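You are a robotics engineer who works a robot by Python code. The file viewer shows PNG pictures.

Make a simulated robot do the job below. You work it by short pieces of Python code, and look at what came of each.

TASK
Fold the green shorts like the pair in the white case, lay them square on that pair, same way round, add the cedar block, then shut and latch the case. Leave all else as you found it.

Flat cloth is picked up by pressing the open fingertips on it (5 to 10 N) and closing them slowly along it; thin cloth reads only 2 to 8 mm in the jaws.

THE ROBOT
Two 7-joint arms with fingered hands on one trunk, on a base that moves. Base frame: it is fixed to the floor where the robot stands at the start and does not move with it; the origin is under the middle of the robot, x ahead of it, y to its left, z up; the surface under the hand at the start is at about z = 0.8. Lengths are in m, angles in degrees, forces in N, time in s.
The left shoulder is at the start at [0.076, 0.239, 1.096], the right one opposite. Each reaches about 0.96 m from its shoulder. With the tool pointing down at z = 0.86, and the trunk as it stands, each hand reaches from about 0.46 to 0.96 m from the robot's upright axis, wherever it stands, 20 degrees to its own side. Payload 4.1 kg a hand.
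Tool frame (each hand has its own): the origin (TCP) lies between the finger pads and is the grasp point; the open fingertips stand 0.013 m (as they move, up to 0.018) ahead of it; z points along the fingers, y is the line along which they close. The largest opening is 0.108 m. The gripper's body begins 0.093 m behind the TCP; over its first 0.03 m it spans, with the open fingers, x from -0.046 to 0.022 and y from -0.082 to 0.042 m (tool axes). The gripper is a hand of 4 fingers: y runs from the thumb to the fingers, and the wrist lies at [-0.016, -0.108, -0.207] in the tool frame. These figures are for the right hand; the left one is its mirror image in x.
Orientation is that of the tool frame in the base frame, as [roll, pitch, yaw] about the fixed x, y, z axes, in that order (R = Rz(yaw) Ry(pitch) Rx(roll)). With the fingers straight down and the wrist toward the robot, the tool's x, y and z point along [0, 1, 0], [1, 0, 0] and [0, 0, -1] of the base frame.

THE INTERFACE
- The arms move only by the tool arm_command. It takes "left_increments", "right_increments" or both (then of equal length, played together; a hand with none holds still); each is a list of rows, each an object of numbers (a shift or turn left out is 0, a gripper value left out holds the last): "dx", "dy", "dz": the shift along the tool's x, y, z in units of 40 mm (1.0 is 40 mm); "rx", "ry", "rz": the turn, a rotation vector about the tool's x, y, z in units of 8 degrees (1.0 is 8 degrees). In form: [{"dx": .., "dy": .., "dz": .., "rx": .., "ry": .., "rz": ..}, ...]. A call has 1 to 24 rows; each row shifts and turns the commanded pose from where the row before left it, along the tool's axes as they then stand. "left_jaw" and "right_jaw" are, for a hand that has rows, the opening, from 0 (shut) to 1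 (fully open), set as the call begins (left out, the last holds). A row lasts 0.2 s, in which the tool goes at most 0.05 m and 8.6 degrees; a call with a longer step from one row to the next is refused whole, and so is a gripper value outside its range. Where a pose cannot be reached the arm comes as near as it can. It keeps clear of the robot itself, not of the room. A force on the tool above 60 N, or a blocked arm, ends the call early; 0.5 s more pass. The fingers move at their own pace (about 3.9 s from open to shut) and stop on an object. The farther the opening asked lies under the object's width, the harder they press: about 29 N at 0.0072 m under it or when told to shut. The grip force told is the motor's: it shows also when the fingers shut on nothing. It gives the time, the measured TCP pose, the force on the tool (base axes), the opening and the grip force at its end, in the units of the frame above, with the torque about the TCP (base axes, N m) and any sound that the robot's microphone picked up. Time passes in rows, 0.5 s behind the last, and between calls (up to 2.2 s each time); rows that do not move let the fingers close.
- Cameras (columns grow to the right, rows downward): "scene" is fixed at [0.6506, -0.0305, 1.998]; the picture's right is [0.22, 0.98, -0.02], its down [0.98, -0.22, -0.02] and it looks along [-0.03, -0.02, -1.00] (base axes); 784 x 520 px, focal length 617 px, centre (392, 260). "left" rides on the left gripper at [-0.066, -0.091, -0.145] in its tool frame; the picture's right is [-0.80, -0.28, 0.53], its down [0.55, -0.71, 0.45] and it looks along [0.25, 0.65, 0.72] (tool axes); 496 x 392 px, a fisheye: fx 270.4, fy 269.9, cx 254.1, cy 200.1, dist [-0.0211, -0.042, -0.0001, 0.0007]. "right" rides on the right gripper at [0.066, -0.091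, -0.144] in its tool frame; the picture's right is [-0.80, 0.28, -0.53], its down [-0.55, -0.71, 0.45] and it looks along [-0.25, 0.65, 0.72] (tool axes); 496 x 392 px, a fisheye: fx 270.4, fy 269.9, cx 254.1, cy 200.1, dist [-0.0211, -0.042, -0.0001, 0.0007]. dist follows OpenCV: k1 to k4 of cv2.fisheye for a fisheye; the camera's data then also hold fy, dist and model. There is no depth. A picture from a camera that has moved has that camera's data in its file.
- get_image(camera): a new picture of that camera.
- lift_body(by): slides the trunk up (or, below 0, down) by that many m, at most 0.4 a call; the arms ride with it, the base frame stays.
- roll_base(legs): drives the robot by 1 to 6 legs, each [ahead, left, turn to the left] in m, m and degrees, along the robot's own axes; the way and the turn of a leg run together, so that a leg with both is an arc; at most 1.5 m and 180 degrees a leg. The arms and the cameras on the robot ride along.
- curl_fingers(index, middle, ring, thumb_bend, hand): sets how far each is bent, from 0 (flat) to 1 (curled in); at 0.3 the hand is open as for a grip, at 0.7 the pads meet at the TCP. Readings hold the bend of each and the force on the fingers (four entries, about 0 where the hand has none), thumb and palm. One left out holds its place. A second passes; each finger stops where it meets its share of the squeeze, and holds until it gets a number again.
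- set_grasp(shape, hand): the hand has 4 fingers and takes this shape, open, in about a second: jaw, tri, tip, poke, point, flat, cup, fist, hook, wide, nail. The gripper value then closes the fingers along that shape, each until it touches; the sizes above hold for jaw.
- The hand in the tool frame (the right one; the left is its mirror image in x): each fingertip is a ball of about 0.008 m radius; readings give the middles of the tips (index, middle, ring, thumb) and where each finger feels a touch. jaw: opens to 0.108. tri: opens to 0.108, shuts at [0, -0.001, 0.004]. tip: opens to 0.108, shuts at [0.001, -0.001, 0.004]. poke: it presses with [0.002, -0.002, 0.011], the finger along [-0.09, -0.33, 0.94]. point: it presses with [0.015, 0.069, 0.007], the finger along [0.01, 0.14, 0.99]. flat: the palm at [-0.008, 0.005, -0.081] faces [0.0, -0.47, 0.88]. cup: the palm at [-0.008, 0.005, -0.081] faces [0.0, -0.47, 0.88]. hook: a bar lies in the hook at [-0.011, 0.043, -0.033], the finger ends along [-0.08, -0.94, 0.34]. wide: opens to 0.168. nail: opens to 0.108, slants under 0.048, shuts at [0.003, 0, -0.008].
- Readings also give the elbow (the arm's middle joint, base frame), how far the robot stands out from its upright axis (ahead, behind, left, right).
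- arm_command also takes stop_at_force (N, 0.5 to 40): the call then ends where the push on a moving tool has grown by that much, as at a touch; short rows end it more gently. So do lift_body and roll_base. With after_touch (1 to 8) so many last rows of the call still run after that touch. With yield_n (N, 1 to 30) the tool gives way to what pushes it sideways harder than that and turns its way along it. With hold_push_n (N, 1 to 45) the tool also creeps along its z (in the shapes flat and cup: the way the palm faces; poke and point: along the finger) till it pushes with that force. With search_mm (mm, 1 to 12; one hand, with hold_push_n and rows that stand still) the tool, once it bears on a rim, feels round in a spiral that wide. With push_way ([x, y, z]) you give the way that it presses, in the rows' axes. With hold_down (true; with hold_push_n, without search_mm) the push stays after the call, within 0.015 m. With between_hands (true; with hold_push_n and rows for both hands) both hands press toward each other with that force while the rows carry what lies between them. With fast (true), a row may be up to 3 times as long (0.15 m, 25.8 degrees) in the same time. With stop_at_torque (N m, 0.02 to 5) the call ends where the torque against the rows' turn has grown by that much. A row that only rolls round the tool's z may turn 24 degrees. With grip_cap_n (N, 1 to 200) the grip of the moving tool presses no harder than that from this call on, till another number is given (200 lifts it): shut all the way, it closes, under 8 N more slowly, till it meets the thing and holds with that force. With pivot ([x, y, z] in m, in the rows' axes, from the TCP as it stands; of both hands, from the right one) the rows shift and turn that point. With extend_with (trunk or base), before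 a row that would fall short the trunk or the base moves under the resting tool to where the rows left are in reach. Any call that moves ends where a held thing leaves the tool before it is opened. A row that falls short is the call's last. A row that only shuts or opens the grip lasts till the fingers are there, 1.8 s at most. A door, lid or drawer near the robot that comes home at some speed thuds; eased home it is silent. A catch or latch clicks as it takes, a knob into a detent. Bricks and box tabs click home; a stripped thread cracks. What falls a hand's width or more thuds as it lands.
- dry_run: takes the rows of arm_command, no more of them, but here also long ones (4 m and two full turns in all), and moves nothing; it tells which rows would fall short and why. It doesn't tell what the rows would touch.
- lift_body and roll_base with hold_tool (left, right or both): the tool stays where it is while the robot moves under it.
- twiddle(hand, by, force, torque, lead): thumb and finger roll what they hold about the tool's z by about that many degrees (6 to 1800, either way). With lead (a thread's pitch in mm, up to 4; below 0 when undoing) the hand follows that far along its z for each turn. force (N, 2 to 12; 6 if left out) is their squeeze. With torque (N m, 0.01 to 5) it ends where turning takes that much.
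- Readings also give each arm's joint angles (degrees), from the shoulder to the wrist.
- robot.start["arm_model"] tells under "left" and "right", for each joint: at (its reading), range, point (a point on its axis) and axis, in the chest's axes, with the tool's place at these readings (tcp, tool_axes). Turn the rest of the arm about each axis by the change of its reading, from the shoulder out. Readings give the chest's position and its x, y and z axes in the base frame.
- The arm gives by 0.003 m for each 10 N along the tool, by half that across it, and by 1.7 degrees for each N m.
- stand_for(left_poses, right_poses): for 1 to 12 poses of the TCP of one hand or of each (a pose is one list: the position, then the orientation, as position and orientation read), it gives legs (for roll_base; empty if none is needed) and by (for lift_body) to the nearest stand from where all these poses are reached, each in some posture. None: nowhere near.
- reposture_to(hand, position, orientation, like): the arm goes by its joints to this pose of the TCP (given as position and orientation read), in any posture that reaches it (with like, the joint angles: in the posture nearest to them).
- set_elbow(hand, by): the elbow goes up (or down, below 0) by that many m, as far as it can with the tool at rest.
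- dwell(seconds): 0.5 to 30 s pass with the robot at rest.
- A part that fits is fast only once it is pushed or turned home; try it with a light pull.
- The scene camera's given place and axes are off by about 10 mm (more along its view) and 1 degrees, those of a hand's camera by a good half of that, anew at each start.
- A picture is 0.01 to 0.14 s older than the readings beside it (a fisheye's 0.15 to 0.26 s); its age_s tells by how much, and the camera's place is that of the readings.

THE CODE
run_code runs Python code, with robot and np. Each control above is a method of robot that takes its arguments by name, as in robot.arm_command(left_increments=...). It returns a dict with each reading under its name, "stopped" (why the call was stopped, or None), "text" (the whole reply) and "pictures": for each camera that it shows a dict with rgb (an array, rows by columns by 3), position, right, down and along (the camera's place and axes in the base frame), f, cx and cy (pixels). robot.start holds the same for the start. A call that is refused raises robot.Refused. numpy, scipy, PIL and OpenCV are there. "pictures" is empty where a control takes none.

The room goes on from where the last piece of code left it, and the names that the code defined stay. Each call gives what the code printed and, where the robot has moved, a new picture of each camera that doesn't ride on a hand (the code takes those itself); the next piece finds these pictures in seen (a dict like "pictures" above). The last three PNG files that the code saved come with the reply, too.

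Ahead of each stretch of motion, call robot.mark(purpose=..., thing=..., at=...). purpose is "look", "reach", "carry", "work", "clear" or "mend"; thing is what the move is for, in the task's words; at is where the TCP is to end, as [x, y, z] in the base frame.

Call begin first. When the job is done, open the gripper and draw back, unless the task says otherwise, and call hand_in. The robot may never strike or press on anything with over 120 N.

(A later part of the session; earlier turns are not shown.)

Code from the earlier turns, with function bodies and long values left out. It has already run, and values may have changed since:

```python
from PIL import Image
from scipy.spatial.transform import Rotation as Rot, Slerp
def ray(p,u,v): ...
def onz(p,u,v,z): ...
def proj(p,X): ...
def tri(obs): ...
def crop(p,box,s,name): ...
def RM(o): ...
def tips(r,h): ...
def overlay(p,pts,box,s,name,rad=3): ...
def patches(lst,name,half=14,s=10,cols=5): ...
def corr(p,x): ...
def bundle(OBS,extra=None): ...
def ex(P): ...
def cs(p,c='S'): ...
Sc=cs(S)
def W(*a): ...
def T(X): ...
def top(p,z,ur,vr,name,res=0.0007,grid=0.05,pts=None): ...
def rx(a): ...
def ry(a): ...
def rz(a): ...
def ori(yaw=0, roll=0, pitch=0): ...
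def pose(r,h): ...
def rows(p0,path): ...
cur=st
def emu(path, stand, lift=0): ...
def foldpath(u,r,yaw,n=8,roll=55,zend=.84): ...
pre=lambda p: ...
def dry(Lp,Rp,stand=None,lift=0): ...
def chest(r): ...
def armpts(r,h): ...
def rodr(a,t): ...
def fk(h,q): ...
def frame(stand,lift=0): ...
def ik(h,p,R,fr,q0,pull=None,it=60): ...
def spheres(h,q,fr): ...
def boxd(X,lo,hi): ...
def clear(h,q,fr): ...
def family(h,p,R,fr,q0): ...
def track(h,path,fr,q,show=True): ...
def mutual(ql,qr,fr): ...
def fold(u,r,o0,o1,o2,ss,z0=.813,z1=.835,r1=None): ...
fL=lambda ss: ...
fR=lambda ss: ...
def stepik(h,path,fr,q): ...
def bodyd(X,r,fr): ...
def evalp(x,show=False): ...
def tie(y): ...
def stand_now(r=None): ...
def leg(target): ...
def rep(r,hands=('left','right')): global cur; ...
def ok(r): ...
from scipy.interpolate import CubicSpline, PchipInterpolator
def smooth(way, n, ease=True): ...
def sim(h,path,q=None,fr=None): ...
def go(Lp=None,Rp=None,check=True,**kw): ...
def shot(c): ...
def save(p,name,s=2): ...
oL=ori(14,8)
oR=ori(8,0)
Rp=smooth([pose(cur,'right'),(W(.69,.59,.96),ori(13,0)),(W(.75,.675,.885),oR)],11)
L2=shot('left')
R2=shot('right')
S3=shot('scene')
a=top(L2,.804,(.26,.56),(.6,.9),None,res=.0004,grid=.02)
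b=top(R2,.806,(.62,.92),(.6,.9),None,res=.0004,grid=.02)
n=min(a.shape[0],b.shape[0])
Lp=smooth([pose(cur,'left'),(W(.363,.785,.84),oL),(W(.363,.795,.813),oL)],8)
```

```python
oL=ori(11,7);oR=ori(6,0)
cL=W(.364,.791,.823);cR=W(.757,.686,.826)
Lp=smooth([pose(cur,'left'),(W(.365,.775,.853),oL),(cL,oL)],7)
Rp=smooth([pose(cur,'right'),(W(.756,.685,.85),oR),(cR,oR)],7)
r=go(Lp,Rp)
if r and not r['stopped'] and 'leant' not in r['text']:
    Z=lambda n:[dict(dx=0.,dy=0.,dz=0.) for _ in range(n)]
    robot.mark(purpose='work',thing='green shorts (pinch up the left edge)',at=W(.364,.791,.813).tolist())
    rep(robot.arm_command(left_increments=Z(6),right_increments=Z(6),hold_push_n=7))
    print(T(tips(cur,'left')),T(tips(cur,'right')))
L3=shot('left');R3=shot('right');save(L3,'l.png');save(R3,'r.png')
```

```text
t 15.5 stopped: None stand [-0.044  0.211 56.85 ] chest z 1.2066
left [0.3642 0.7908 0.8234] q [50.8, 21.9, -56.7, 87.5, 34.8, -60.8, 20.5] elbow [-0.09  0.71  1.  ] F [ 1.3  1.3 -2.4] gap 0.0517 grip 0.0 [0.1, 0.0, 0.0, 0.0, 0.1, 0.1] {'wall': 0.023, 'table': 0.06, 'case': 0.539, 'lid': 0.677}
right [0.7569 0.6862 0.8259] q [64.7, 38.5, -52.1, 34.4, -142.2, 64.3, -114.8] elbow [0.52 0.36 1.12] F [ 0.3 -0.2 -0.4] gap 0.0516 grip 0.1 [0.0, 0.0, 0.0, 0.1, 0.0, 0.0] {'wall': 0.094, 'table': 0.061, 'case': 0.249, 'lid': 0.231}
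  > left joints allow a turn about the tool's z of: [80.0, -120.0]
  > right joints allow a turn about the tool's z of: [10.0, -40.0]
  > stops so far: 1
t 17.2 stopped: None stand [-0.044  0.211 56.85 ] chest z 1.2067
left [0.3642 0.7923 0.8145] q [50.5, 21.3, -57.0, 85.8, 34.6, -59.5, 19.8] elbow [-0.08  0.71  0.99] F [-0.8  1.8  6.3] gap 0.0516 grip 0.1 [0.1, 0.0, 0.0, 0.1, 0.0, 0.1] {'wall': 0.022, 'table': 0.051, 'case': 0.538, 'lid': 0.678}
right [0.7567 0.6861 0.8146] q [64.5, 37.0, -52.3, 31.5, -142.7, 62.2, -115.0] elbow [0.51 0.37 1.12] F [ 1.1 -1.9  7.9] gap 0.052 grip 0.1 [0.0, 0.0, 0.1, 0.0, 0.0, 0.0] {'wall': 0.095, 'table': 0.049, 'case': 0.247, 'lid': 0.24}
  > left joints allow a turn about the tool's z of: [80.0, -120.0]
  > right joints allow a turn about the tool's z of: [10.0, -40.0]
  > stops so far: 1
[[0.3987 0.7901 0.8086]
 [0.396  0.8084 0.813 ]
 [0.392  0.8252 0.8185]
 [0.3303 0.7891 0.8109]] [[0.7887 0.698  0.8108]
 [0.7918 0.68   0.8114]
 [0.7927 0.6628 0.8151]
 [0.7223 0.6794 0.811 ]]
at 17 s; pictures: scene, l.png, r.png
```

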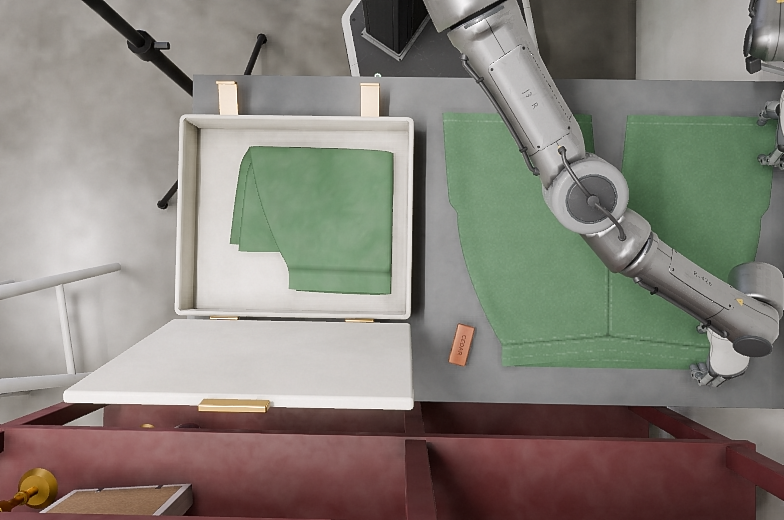

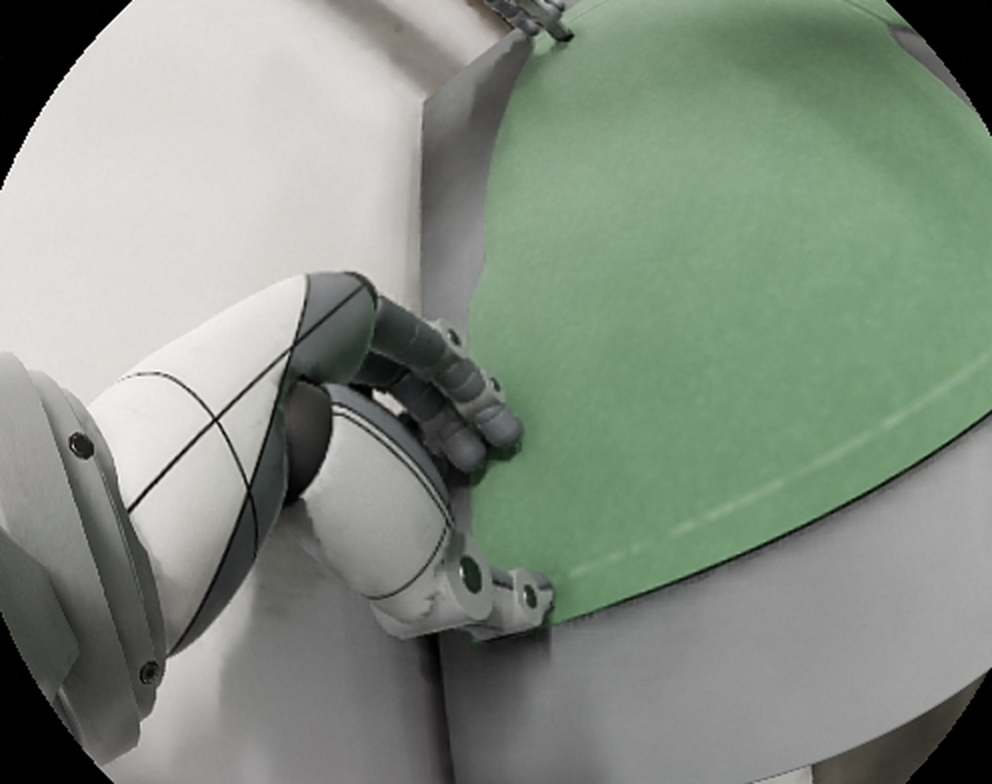

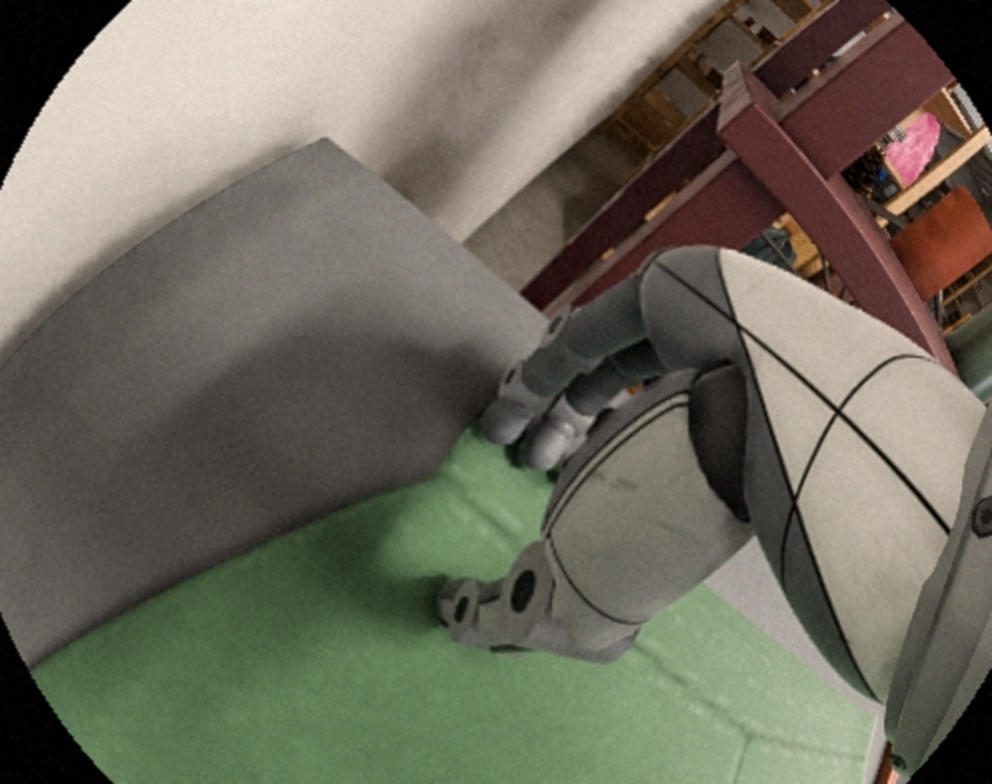

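```python
p,R=pose(cur,'left');Lr=rows((p,R),[(p,ori(11,7,1.6))])+Z(9)
rep(robot.arm_command(left_increments=Lr,right_increments=Z(10),left_jaw=0,right_jaw=0,hold_push_n=7))
print(T(tips(cur,'left')),T(tips(cur,'right')))
L3=shot('left');R3=shot('right');save(L3,'l.png');save(R3,'r.png')
```

```text
t 19.8 stopped: None stand [-0.044  0.211 56.85 ] chest z 1.2066
left [0.3652 0.7916 0.8142] q [49.7, 21.6, -56.7, 86.5, 33.9, -58.1, 19.7] elbow [-0.09  0.71  0.99] F [ 1.1 -0.8  5.6] gap 0.0049 grip 28.8 [0.0, 0.0, 0.0, 0.0, 0.1, 0.1] {'wall': 0.023, 'table': 0.051, 'case': 0.538, 'lid': 0.679}
right [0.757  0.6869 0.8148] q [64.7, 36.9, -52.1, 31.1, -142.4, 62.2, -115.6] elbow [0.51 0.37 1.12] F [0.8 0.5 5.5] gap 0.0059 grip 15.1 [0.0, 0.0, 0.0, 0.0, 0.0, 0.0] {'wall': 0.093, 'table': 0.05, 'case': 0.248, 'lid': 0.241}
  > left joints allow a turn about the tool's z of: [80.0, -120.0]
  > right joints allow a turn about the tool's z of: [10.0, -40.0]
  > stops so far: 1
[[0.3736 0.7871 0.811 ]
 [0.3648 0.8027 0.8113]
 [0.3624 0.8176 0.8175]
 [0.356  0.7892 0.8127]] [[0.7547 0.695  0.8118]
 [0.7606 0.6773 0.8094]
 [0.7595 0.6598 0.8132]
 [0.7306 0.6818 0.8116]]
at 20 s; pictures: scene, l.png, r.png
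```

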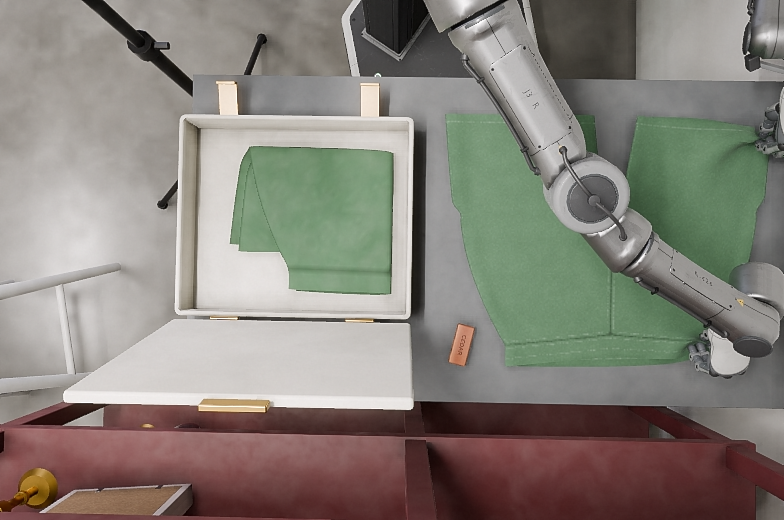

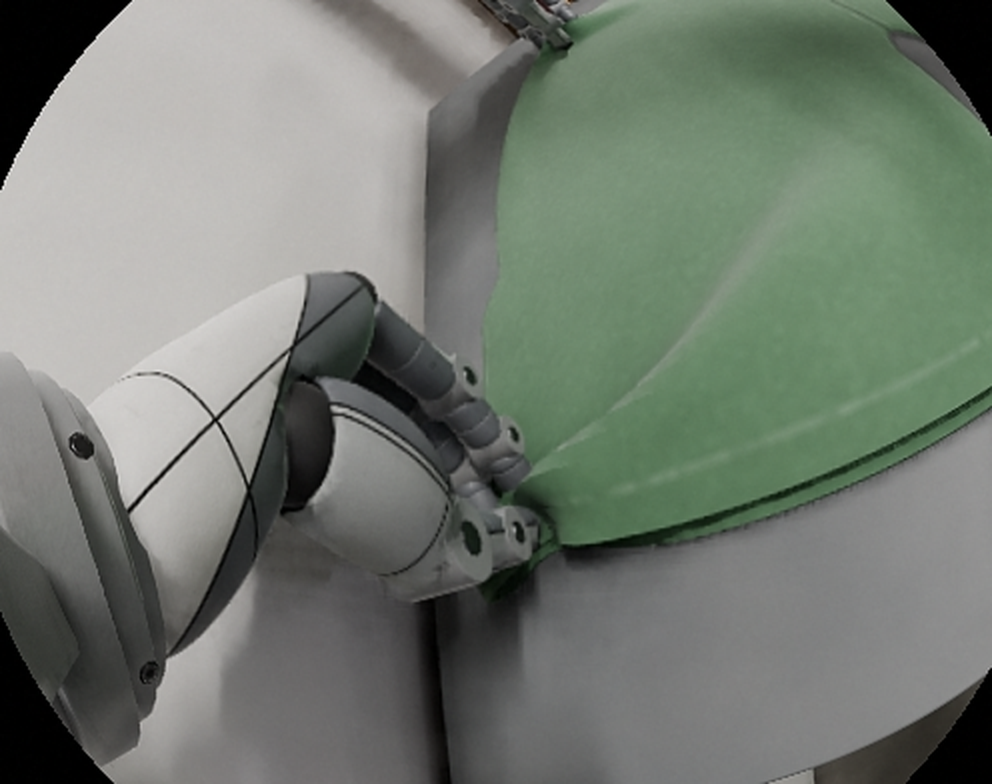

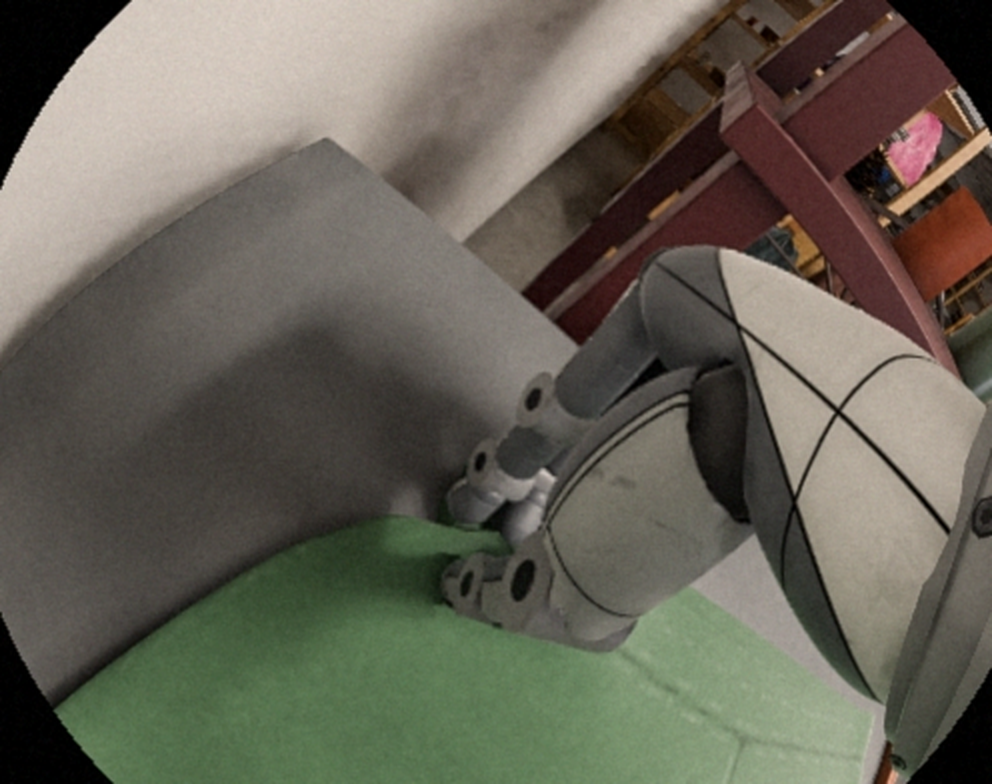

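```python
VC=.514
def fold2(h,uend,vend,zend,o1,o2,ss,H):
    p0,R0_=pose(cur,h) if h in('left','right') else h
    t0=T(p0);sl=Slerp([0,.5,1],Rot.from_matrix([R0_,o1,o2]));out=[]
    for s in ss:
        a=np.pi*s;c=np.cos(a);v=VC+(t0[1]-VC if c>0 else VC-vend)*c
        out.append((W(t0[0]+(uend-t0[0])*s,v,t0[2]+(zend-t0[2])*s+H*(.55*np.sin(a)+.45*(1-abs(c)))),sl(s).as_matrix()))
    return out
ss=np.linspace(0,1,17)[1:]
for oa,oe,ra,re in [((-5,10,10),(-45,18,15),(5,25,5),(-5,35,5)),((0,12,10),(-25,25,10),(5,20,5),(-5,40,5)),((0,15,10),(-10,35,5),(0,20,0),(-10,40,0))]:
    Lp=fold2('left',.368,.25,.84,ori(*oa),ori(*oe),ss,.255);Rp=fold2('right',.757,.35,.842,ori(*ra),ori(*re),ss,.15)
    print(oe,re,dry(Lp,Rp));a=sim('left',Lp);b=sim('right',Rp);print(min(mutual(x_,y_,chest(cur)) for x_,y_ in zip(a,b)))
```

```text
(-45, 18, 15) (-5, 35, 5) {'every': ''}
sim left end q [ 61.  -7. -91. 108.  29. -63.  24.] elbow [0.08 0.59 1.  ] err 0.0 {'wall': 0.026, 'table': 0.073, 'case': 0.071, 'lid': 0.322}
sim right end q [  14.   91.  -41.  100. -152.   37.  -49.] elbow [ 0.55 -0.02  1.2 ] err 0.0001 {'wall': 0.101, 'table': 0.054, 'case': 0.092, 'lid': 0.034}
0.097
(-25, 25, 10) (-5, 40, 5) {'left ': "row 15, 16 (row 15: the arm would meet the robot's body; short by 0.02 m and 2.0 degrees; the last pose is in reach with the trunk moved by 0.05 m; with extend_with the robot looks for a place from which the rows are in reach)"}
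sim left end q [ 64. -15. -98. 105.  16. -83.  47.] elbow [0.11 0.55 1.02] err 0.0 {'wall': 0.026, 'table': 0.071, 'case': 0.06, 'lid': 0.319}
sim right end q [  10.   91.  -38.  101. -159.   33.  -41.] elbow [ 0.54 -0.03  1.2 ] err 0.0001 {'wall': 0.1, 'table': 0.05, 'case': 0.075, 'lid': 0.035}
0.048
(-10, 35, 5) (-10, 40, 0) {'left ': "row 13, 14, 15, 16 (row 13: the arm would meet the robot's body; short by 0.032 m and 2.0 degrees; no clear posture reaches the last pose from here; it does with the base -0.071 m ahead and -0.071 to the left; it does with the tool turned by [-10.0, -23.0, -17.0] degrees about the base axes; with extend_with the robot looks for a place from which the rows are in reach)"}
sim left end q [  67.  -23. -103.   97.   15. -100.   59.] elbow [0.13 0.5  1.03] err 0.0225 {'wall': 0.027, 'table': 0.061, 'case': 0.057, 'lid': 0.315}
sim right end q [  10.   91.  -37.   95. -141.   27.  -54.] elbow [ 0.54 -0.03  1.2 ] err 0.0001 {'wall': 0.099, 'table': 0.048, 'case': 0.085, 'lid': 0.014}
0.016
at 20 s; pictures: scene
```

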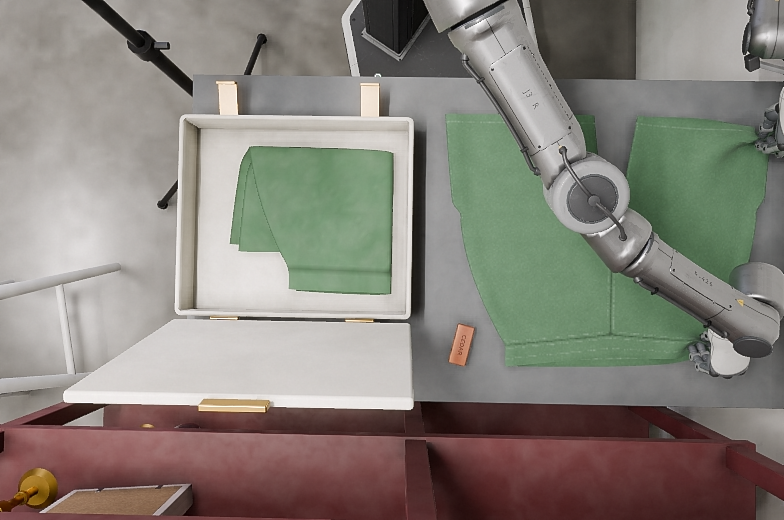

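```python
PL0,PR0=pose(cur,'left'),pose(cur,'right')
fL=lambda ss:fold2(PL0,.368,.25,.84,ori(-3,10,10),ori(-36,22,12),ss,.255)
fR=lambda ss:fold2(PR0,.757,.35,.842,ori(5,22,5),ori(-5,38,5),ss,.15)
print(dry(fL(ss),fR(ss)))
qs=sim('left',fL(ss));print([round(float(.855-(spheres('left',q,chest(cur))[0][:9,1]+.058).max()),3) for q in qs])
s1=np.array([.015,.04,.07,.105,.14,.175,.21,.24,.26])
robot.mark(purpose='work',thing='green shorts (fold the left half over the right)',at=W(.368,.25,.84).tolist())
r=go(fL(s1),fR(s1))
L3=shot('left');R3=shot('right');save(L3,'l.png');save(R3,'r.png')
```

```text
{'every': ''}
sim left end q [ 63. -11. -95. 107.  22. -73.  36.] elbow [0.09 0.57 1.01] err 0.0 {'wall': 0.026, 'table': 0.072, 'case': 0.064, 'lid': 0.319}
[0.053, 0.047, 0.042, 0.04, 0.04, 0.045, 0.054, 0.07, 0.091, 0.115, 0.14, 0.165, 0.186, 0.202, 0.213, 0.216]
t 22.9 stopped: None stand [-0.044  0.211 56.85 ] chest z 1.2066
left [0.3654 0.7057 0.9554] q [55.4, 24.2, -53.5, 108.8, 37.3, -73.9, 24.9] elbow [-0.08  0.73  1.03] F [ 0.6  2.2 -1.9] gap 0.0 grip 29.5 [0.0, 0.0, 0.0, 0.0, 0.0, 0.1] {'wall': 0.043, 'table': 0.191, 'case': 0.497, 'lid': 0.63}
right [0.7559 0.6313 0.8995] q [57.5, 58.1, -51.2, 68.1, -139.2, 67.8, -98.2] elbow [0.57 0.24 1.14] F [-1.5  0.8 -1.5] gap 0.0 grip 29.0 [0.0, 0.0, 0.0, 0.1, 0.0, 0.0] {'wall': 0.178, 'table': 0.13, 'case': 0.201, 'lid': 0.109}
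  > left joints allow a turn about the tool's z of: [200.0, -80.0]
  > right joints allow a turn about the tool's z of: [70.0, -50.0]
  > stops so far: 1
at 23 s; pictures: scene, l.png, r.png
```

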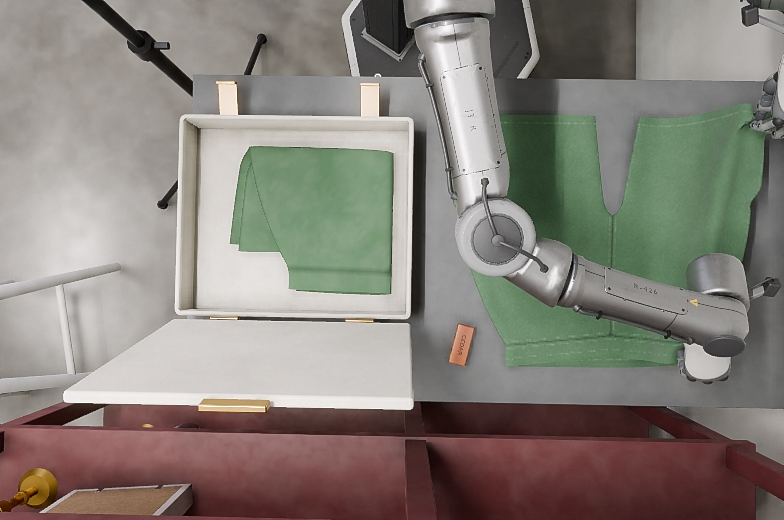

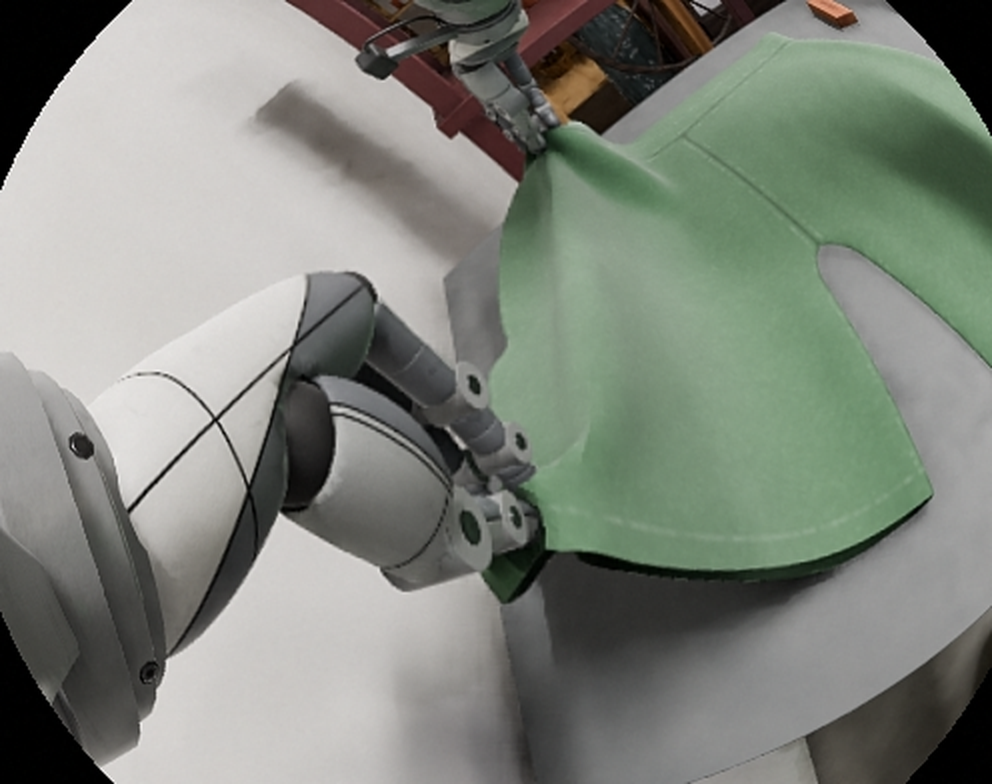

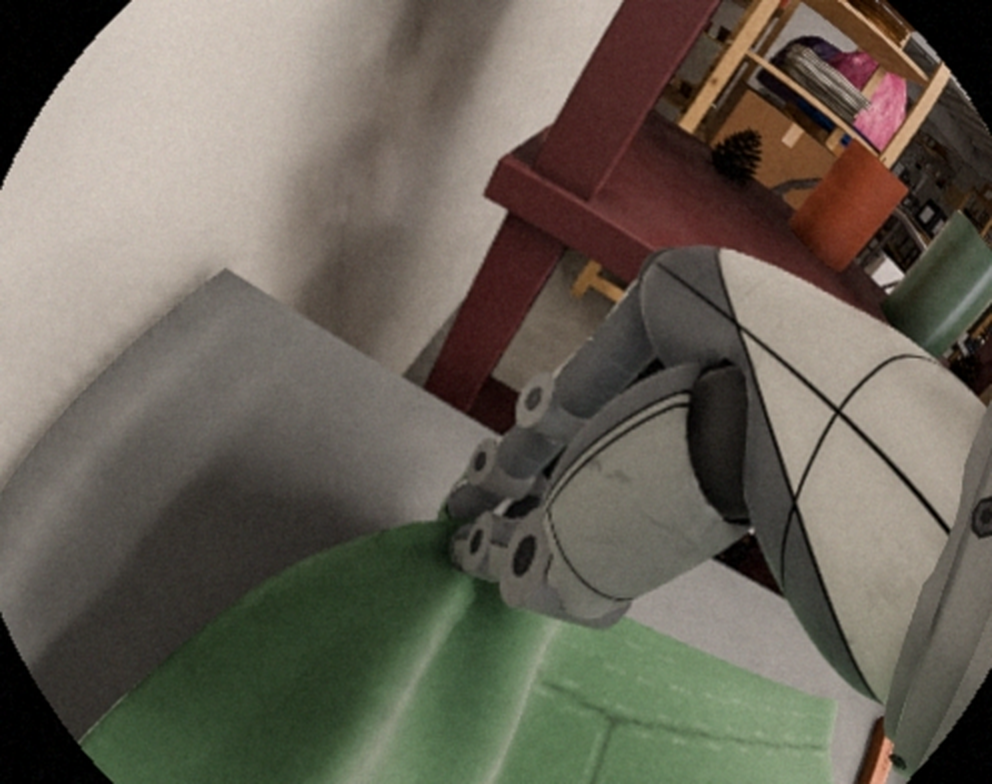

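```python
s2=np.r_[.275,.30,np.linspace(.33,.72,14),.745,.76]
r=go(fL(s2),fR(s2))
L3=shot('left');R3=shot('right');save(L3,'l.png');save(R3,'r.png')
```

```text
t 27.5 stopped: None stand [-0.044  0.211 56.85 ] chest z 1.2062
left [0.3663 0.3207 0.962 ] q [73.0, -2.1, -82.4, 121.9, 27.8, -84.7, 51.1] elbow [0.09 0.63 1.08] F [ 3.   2.7 -3.4] gap 0.0 grip 29.4 [0.0, 0.1, 0.0, 0.0, 0.1, 0.1] {'wall': 0.16, 'table': 0.196, 'case': 0.19, 'lid': 0.351}
right [0.7561 0.3939 0.911 ] q [23.8, 94.3, -41.4, 102.1, -139.5, 42.7, -64.9] elbow [ 0.55 -0.    1.23] F [-3.9 -0.5 -0.2] gap 0.0 grip 29.3 [0.0, 0.0, 0.0, 0.0, 0.0, 0.0] {'wall': 0.454, 'table': 0.129, 'case': 0.177, 'lid': 0.039}
  > left joints allow a turn about the tool's z of: [100.0, -20.0]
  > right joints allow a turn about the tool's z of: [310.0, -170.0]
  > stops so far: 1
at 28 s; pictures: scene, l.png, r.png
```

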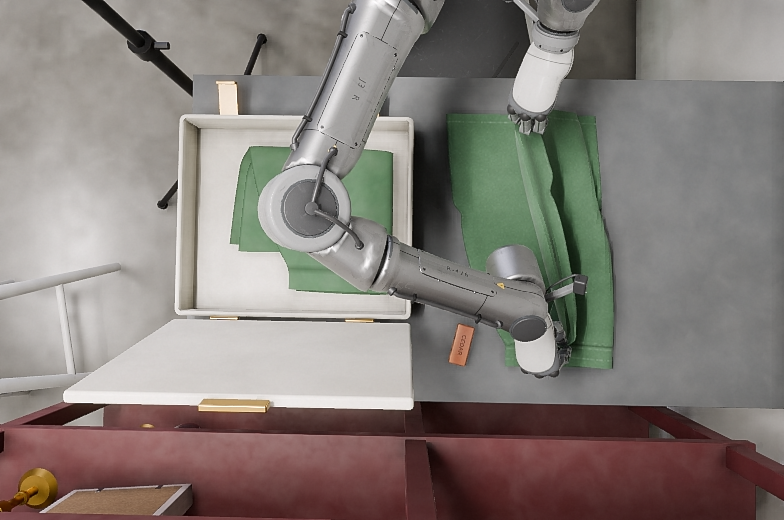

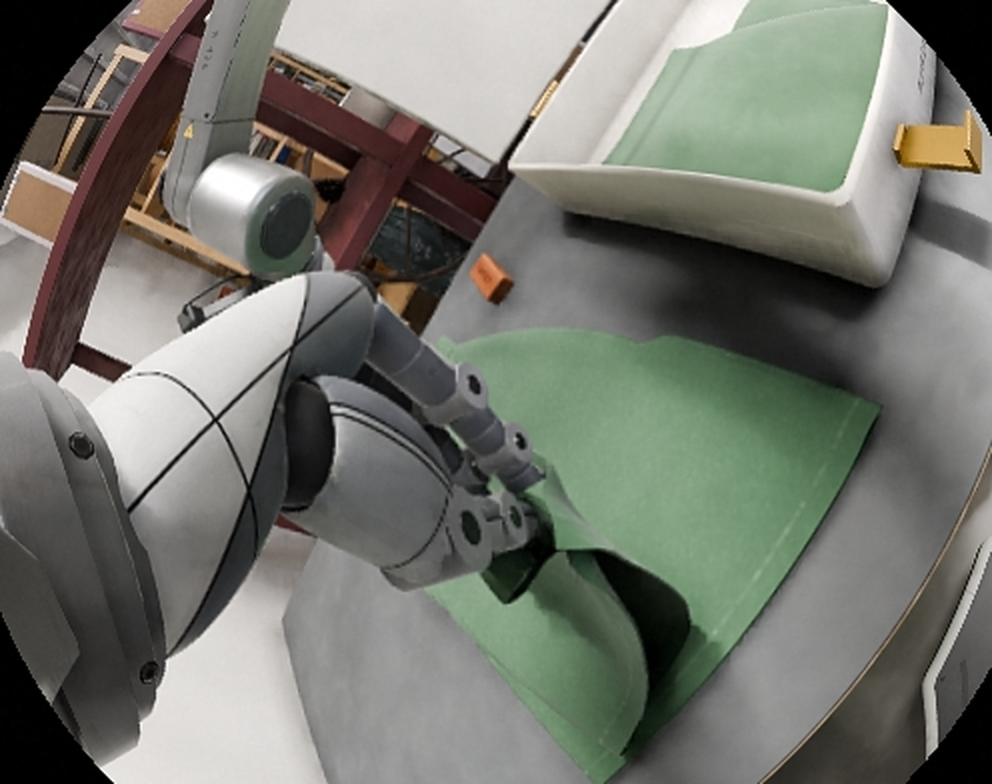

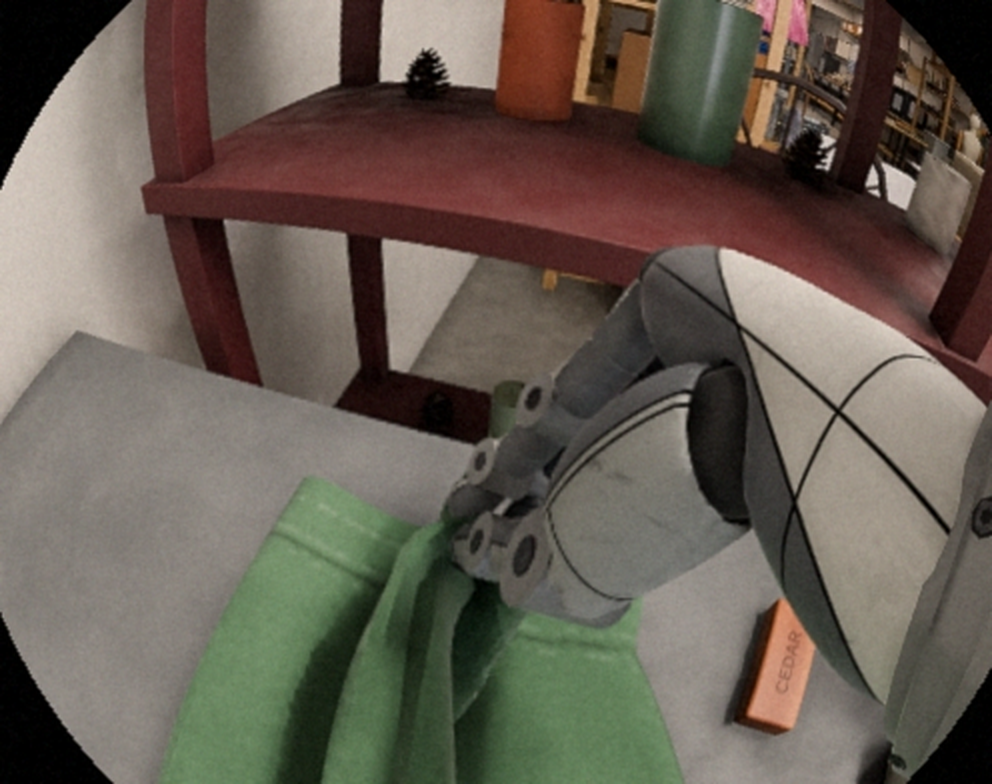

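```python
S4=shot('scene');top(S4,.805,(.28,.85),(.15,.6),'a.png',res=.0005,grid=.05)
crop(L3,(180,180,400,392),5,'l.png');crop(R3,(60,220,330,392),5,'r.png')
```

```text
at 28 s; pictures: a.png, l.png, r.png
```

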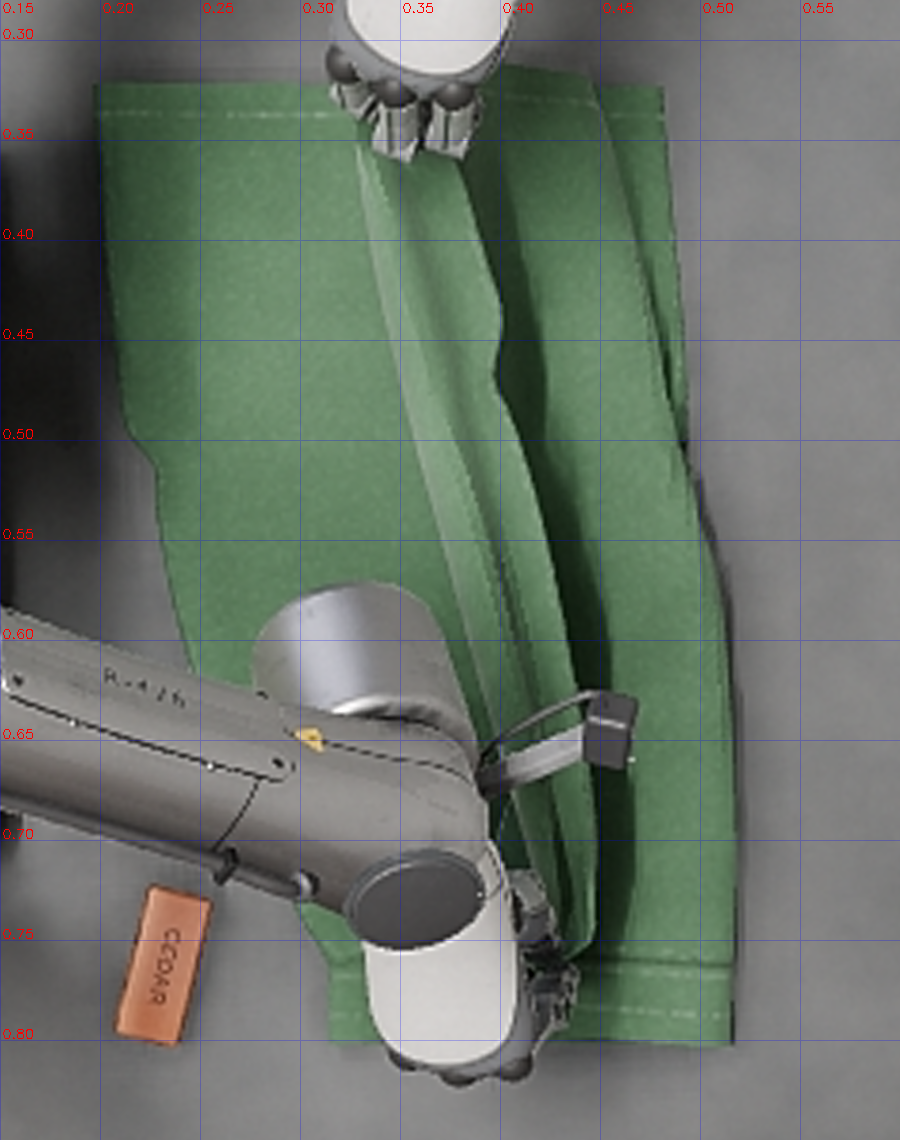

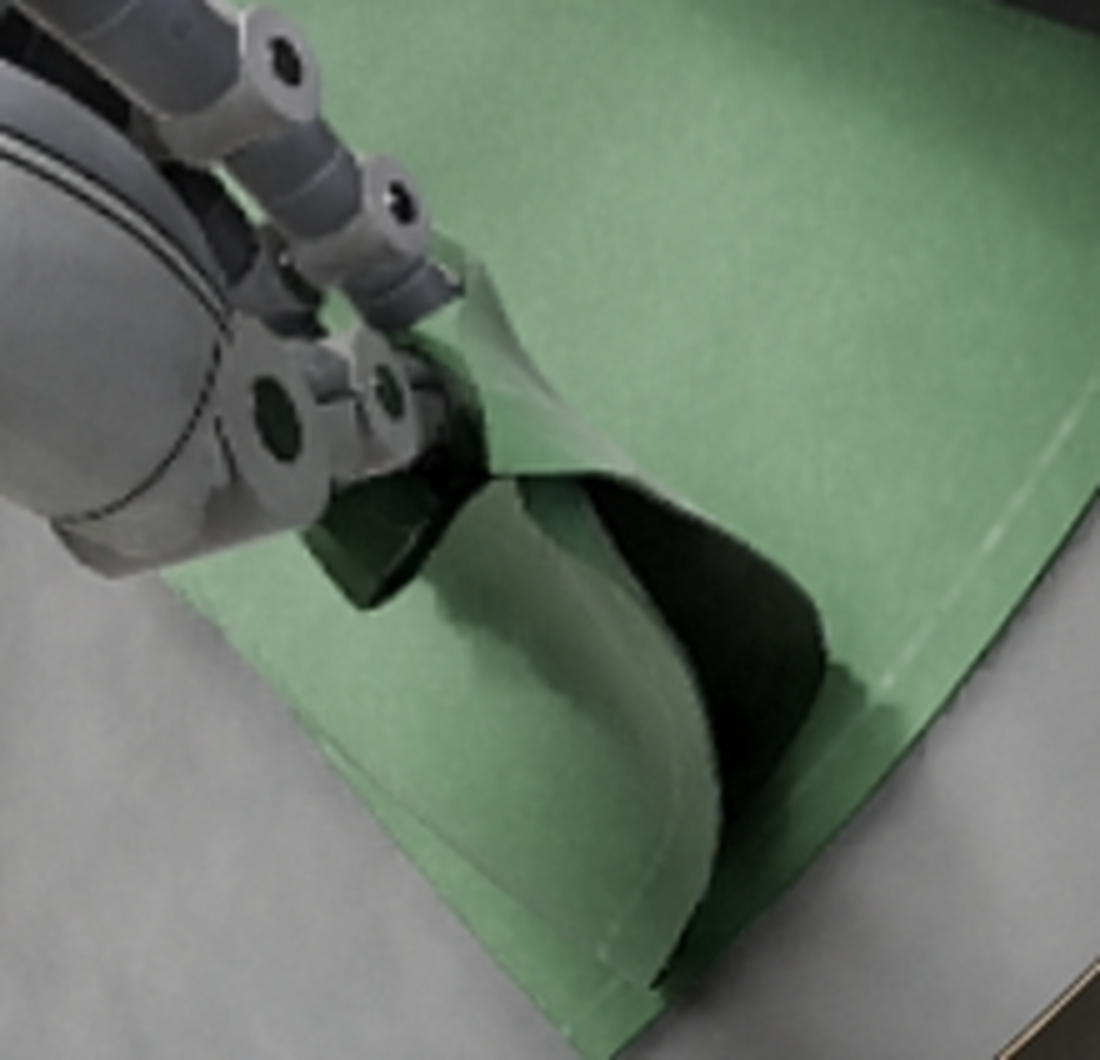

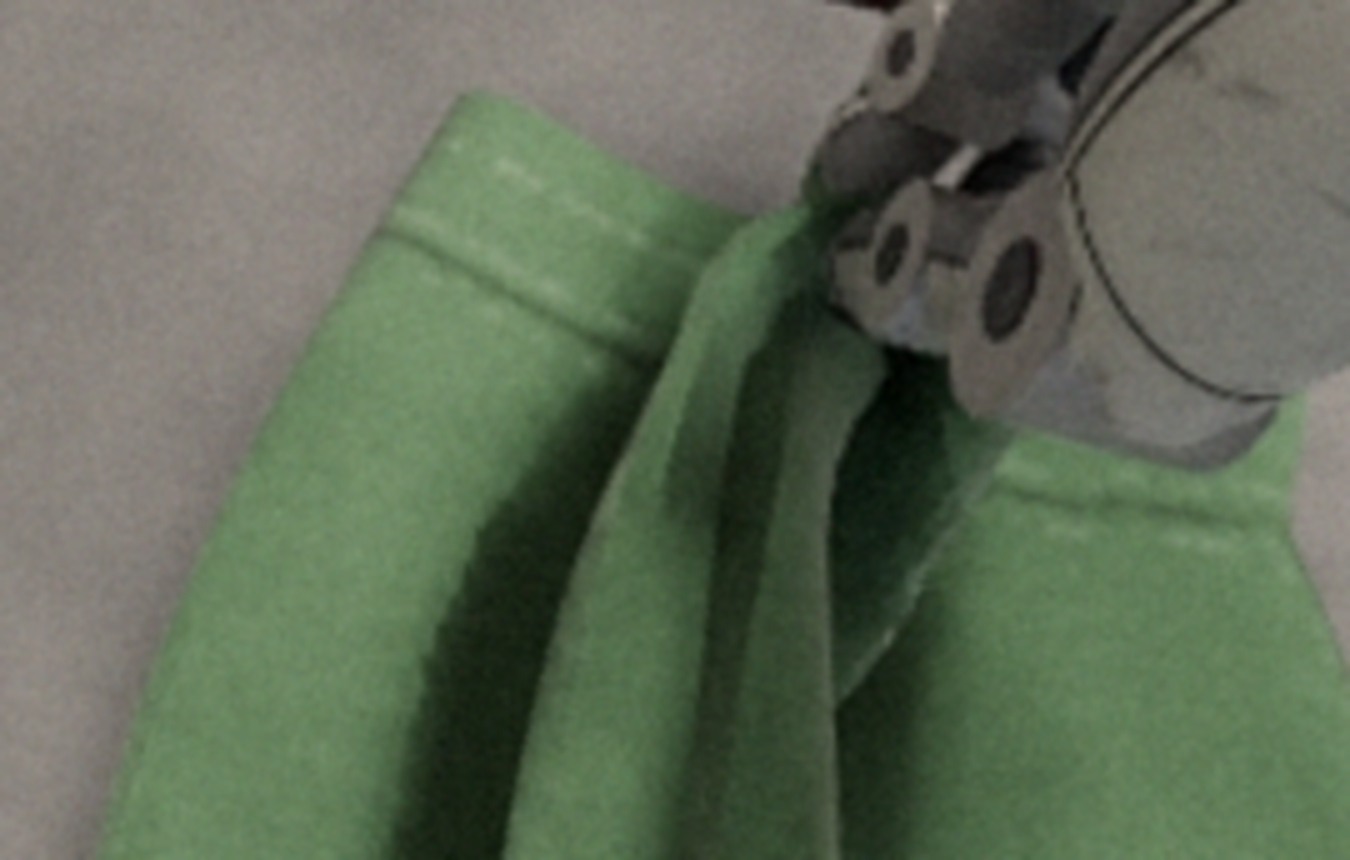

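```python
crop(L3,(380,20,496,160),9,'l.png');crop(S3,(340,60,430,140),12,'a.png');crop(S3,(50,300,430,430),4,'b.png')
for z in [1.22,1.24,1.26,1.28]: print(z,T(onz(Sc,63,400,z)),T(onz(Sc,413.5,407,z)))
```

```text
1.22 [ 0.7964 -0.2991  1.22  ] [0.7962 0.1361 1.22  ]
1.24 [ 0.7923 -0.288   1.24  ] [0.792  0.1358 1.24  ]
1.26 [ 0.7881 -0.277   1.26  ] [0.7879 0.1355 1.26  ]
1.28 [ 0.7839 -0.2659  1.28  ] [0.7837 0.1351 1.28  ]
at 28 s; pictures: l.png, a.png, b.png
```

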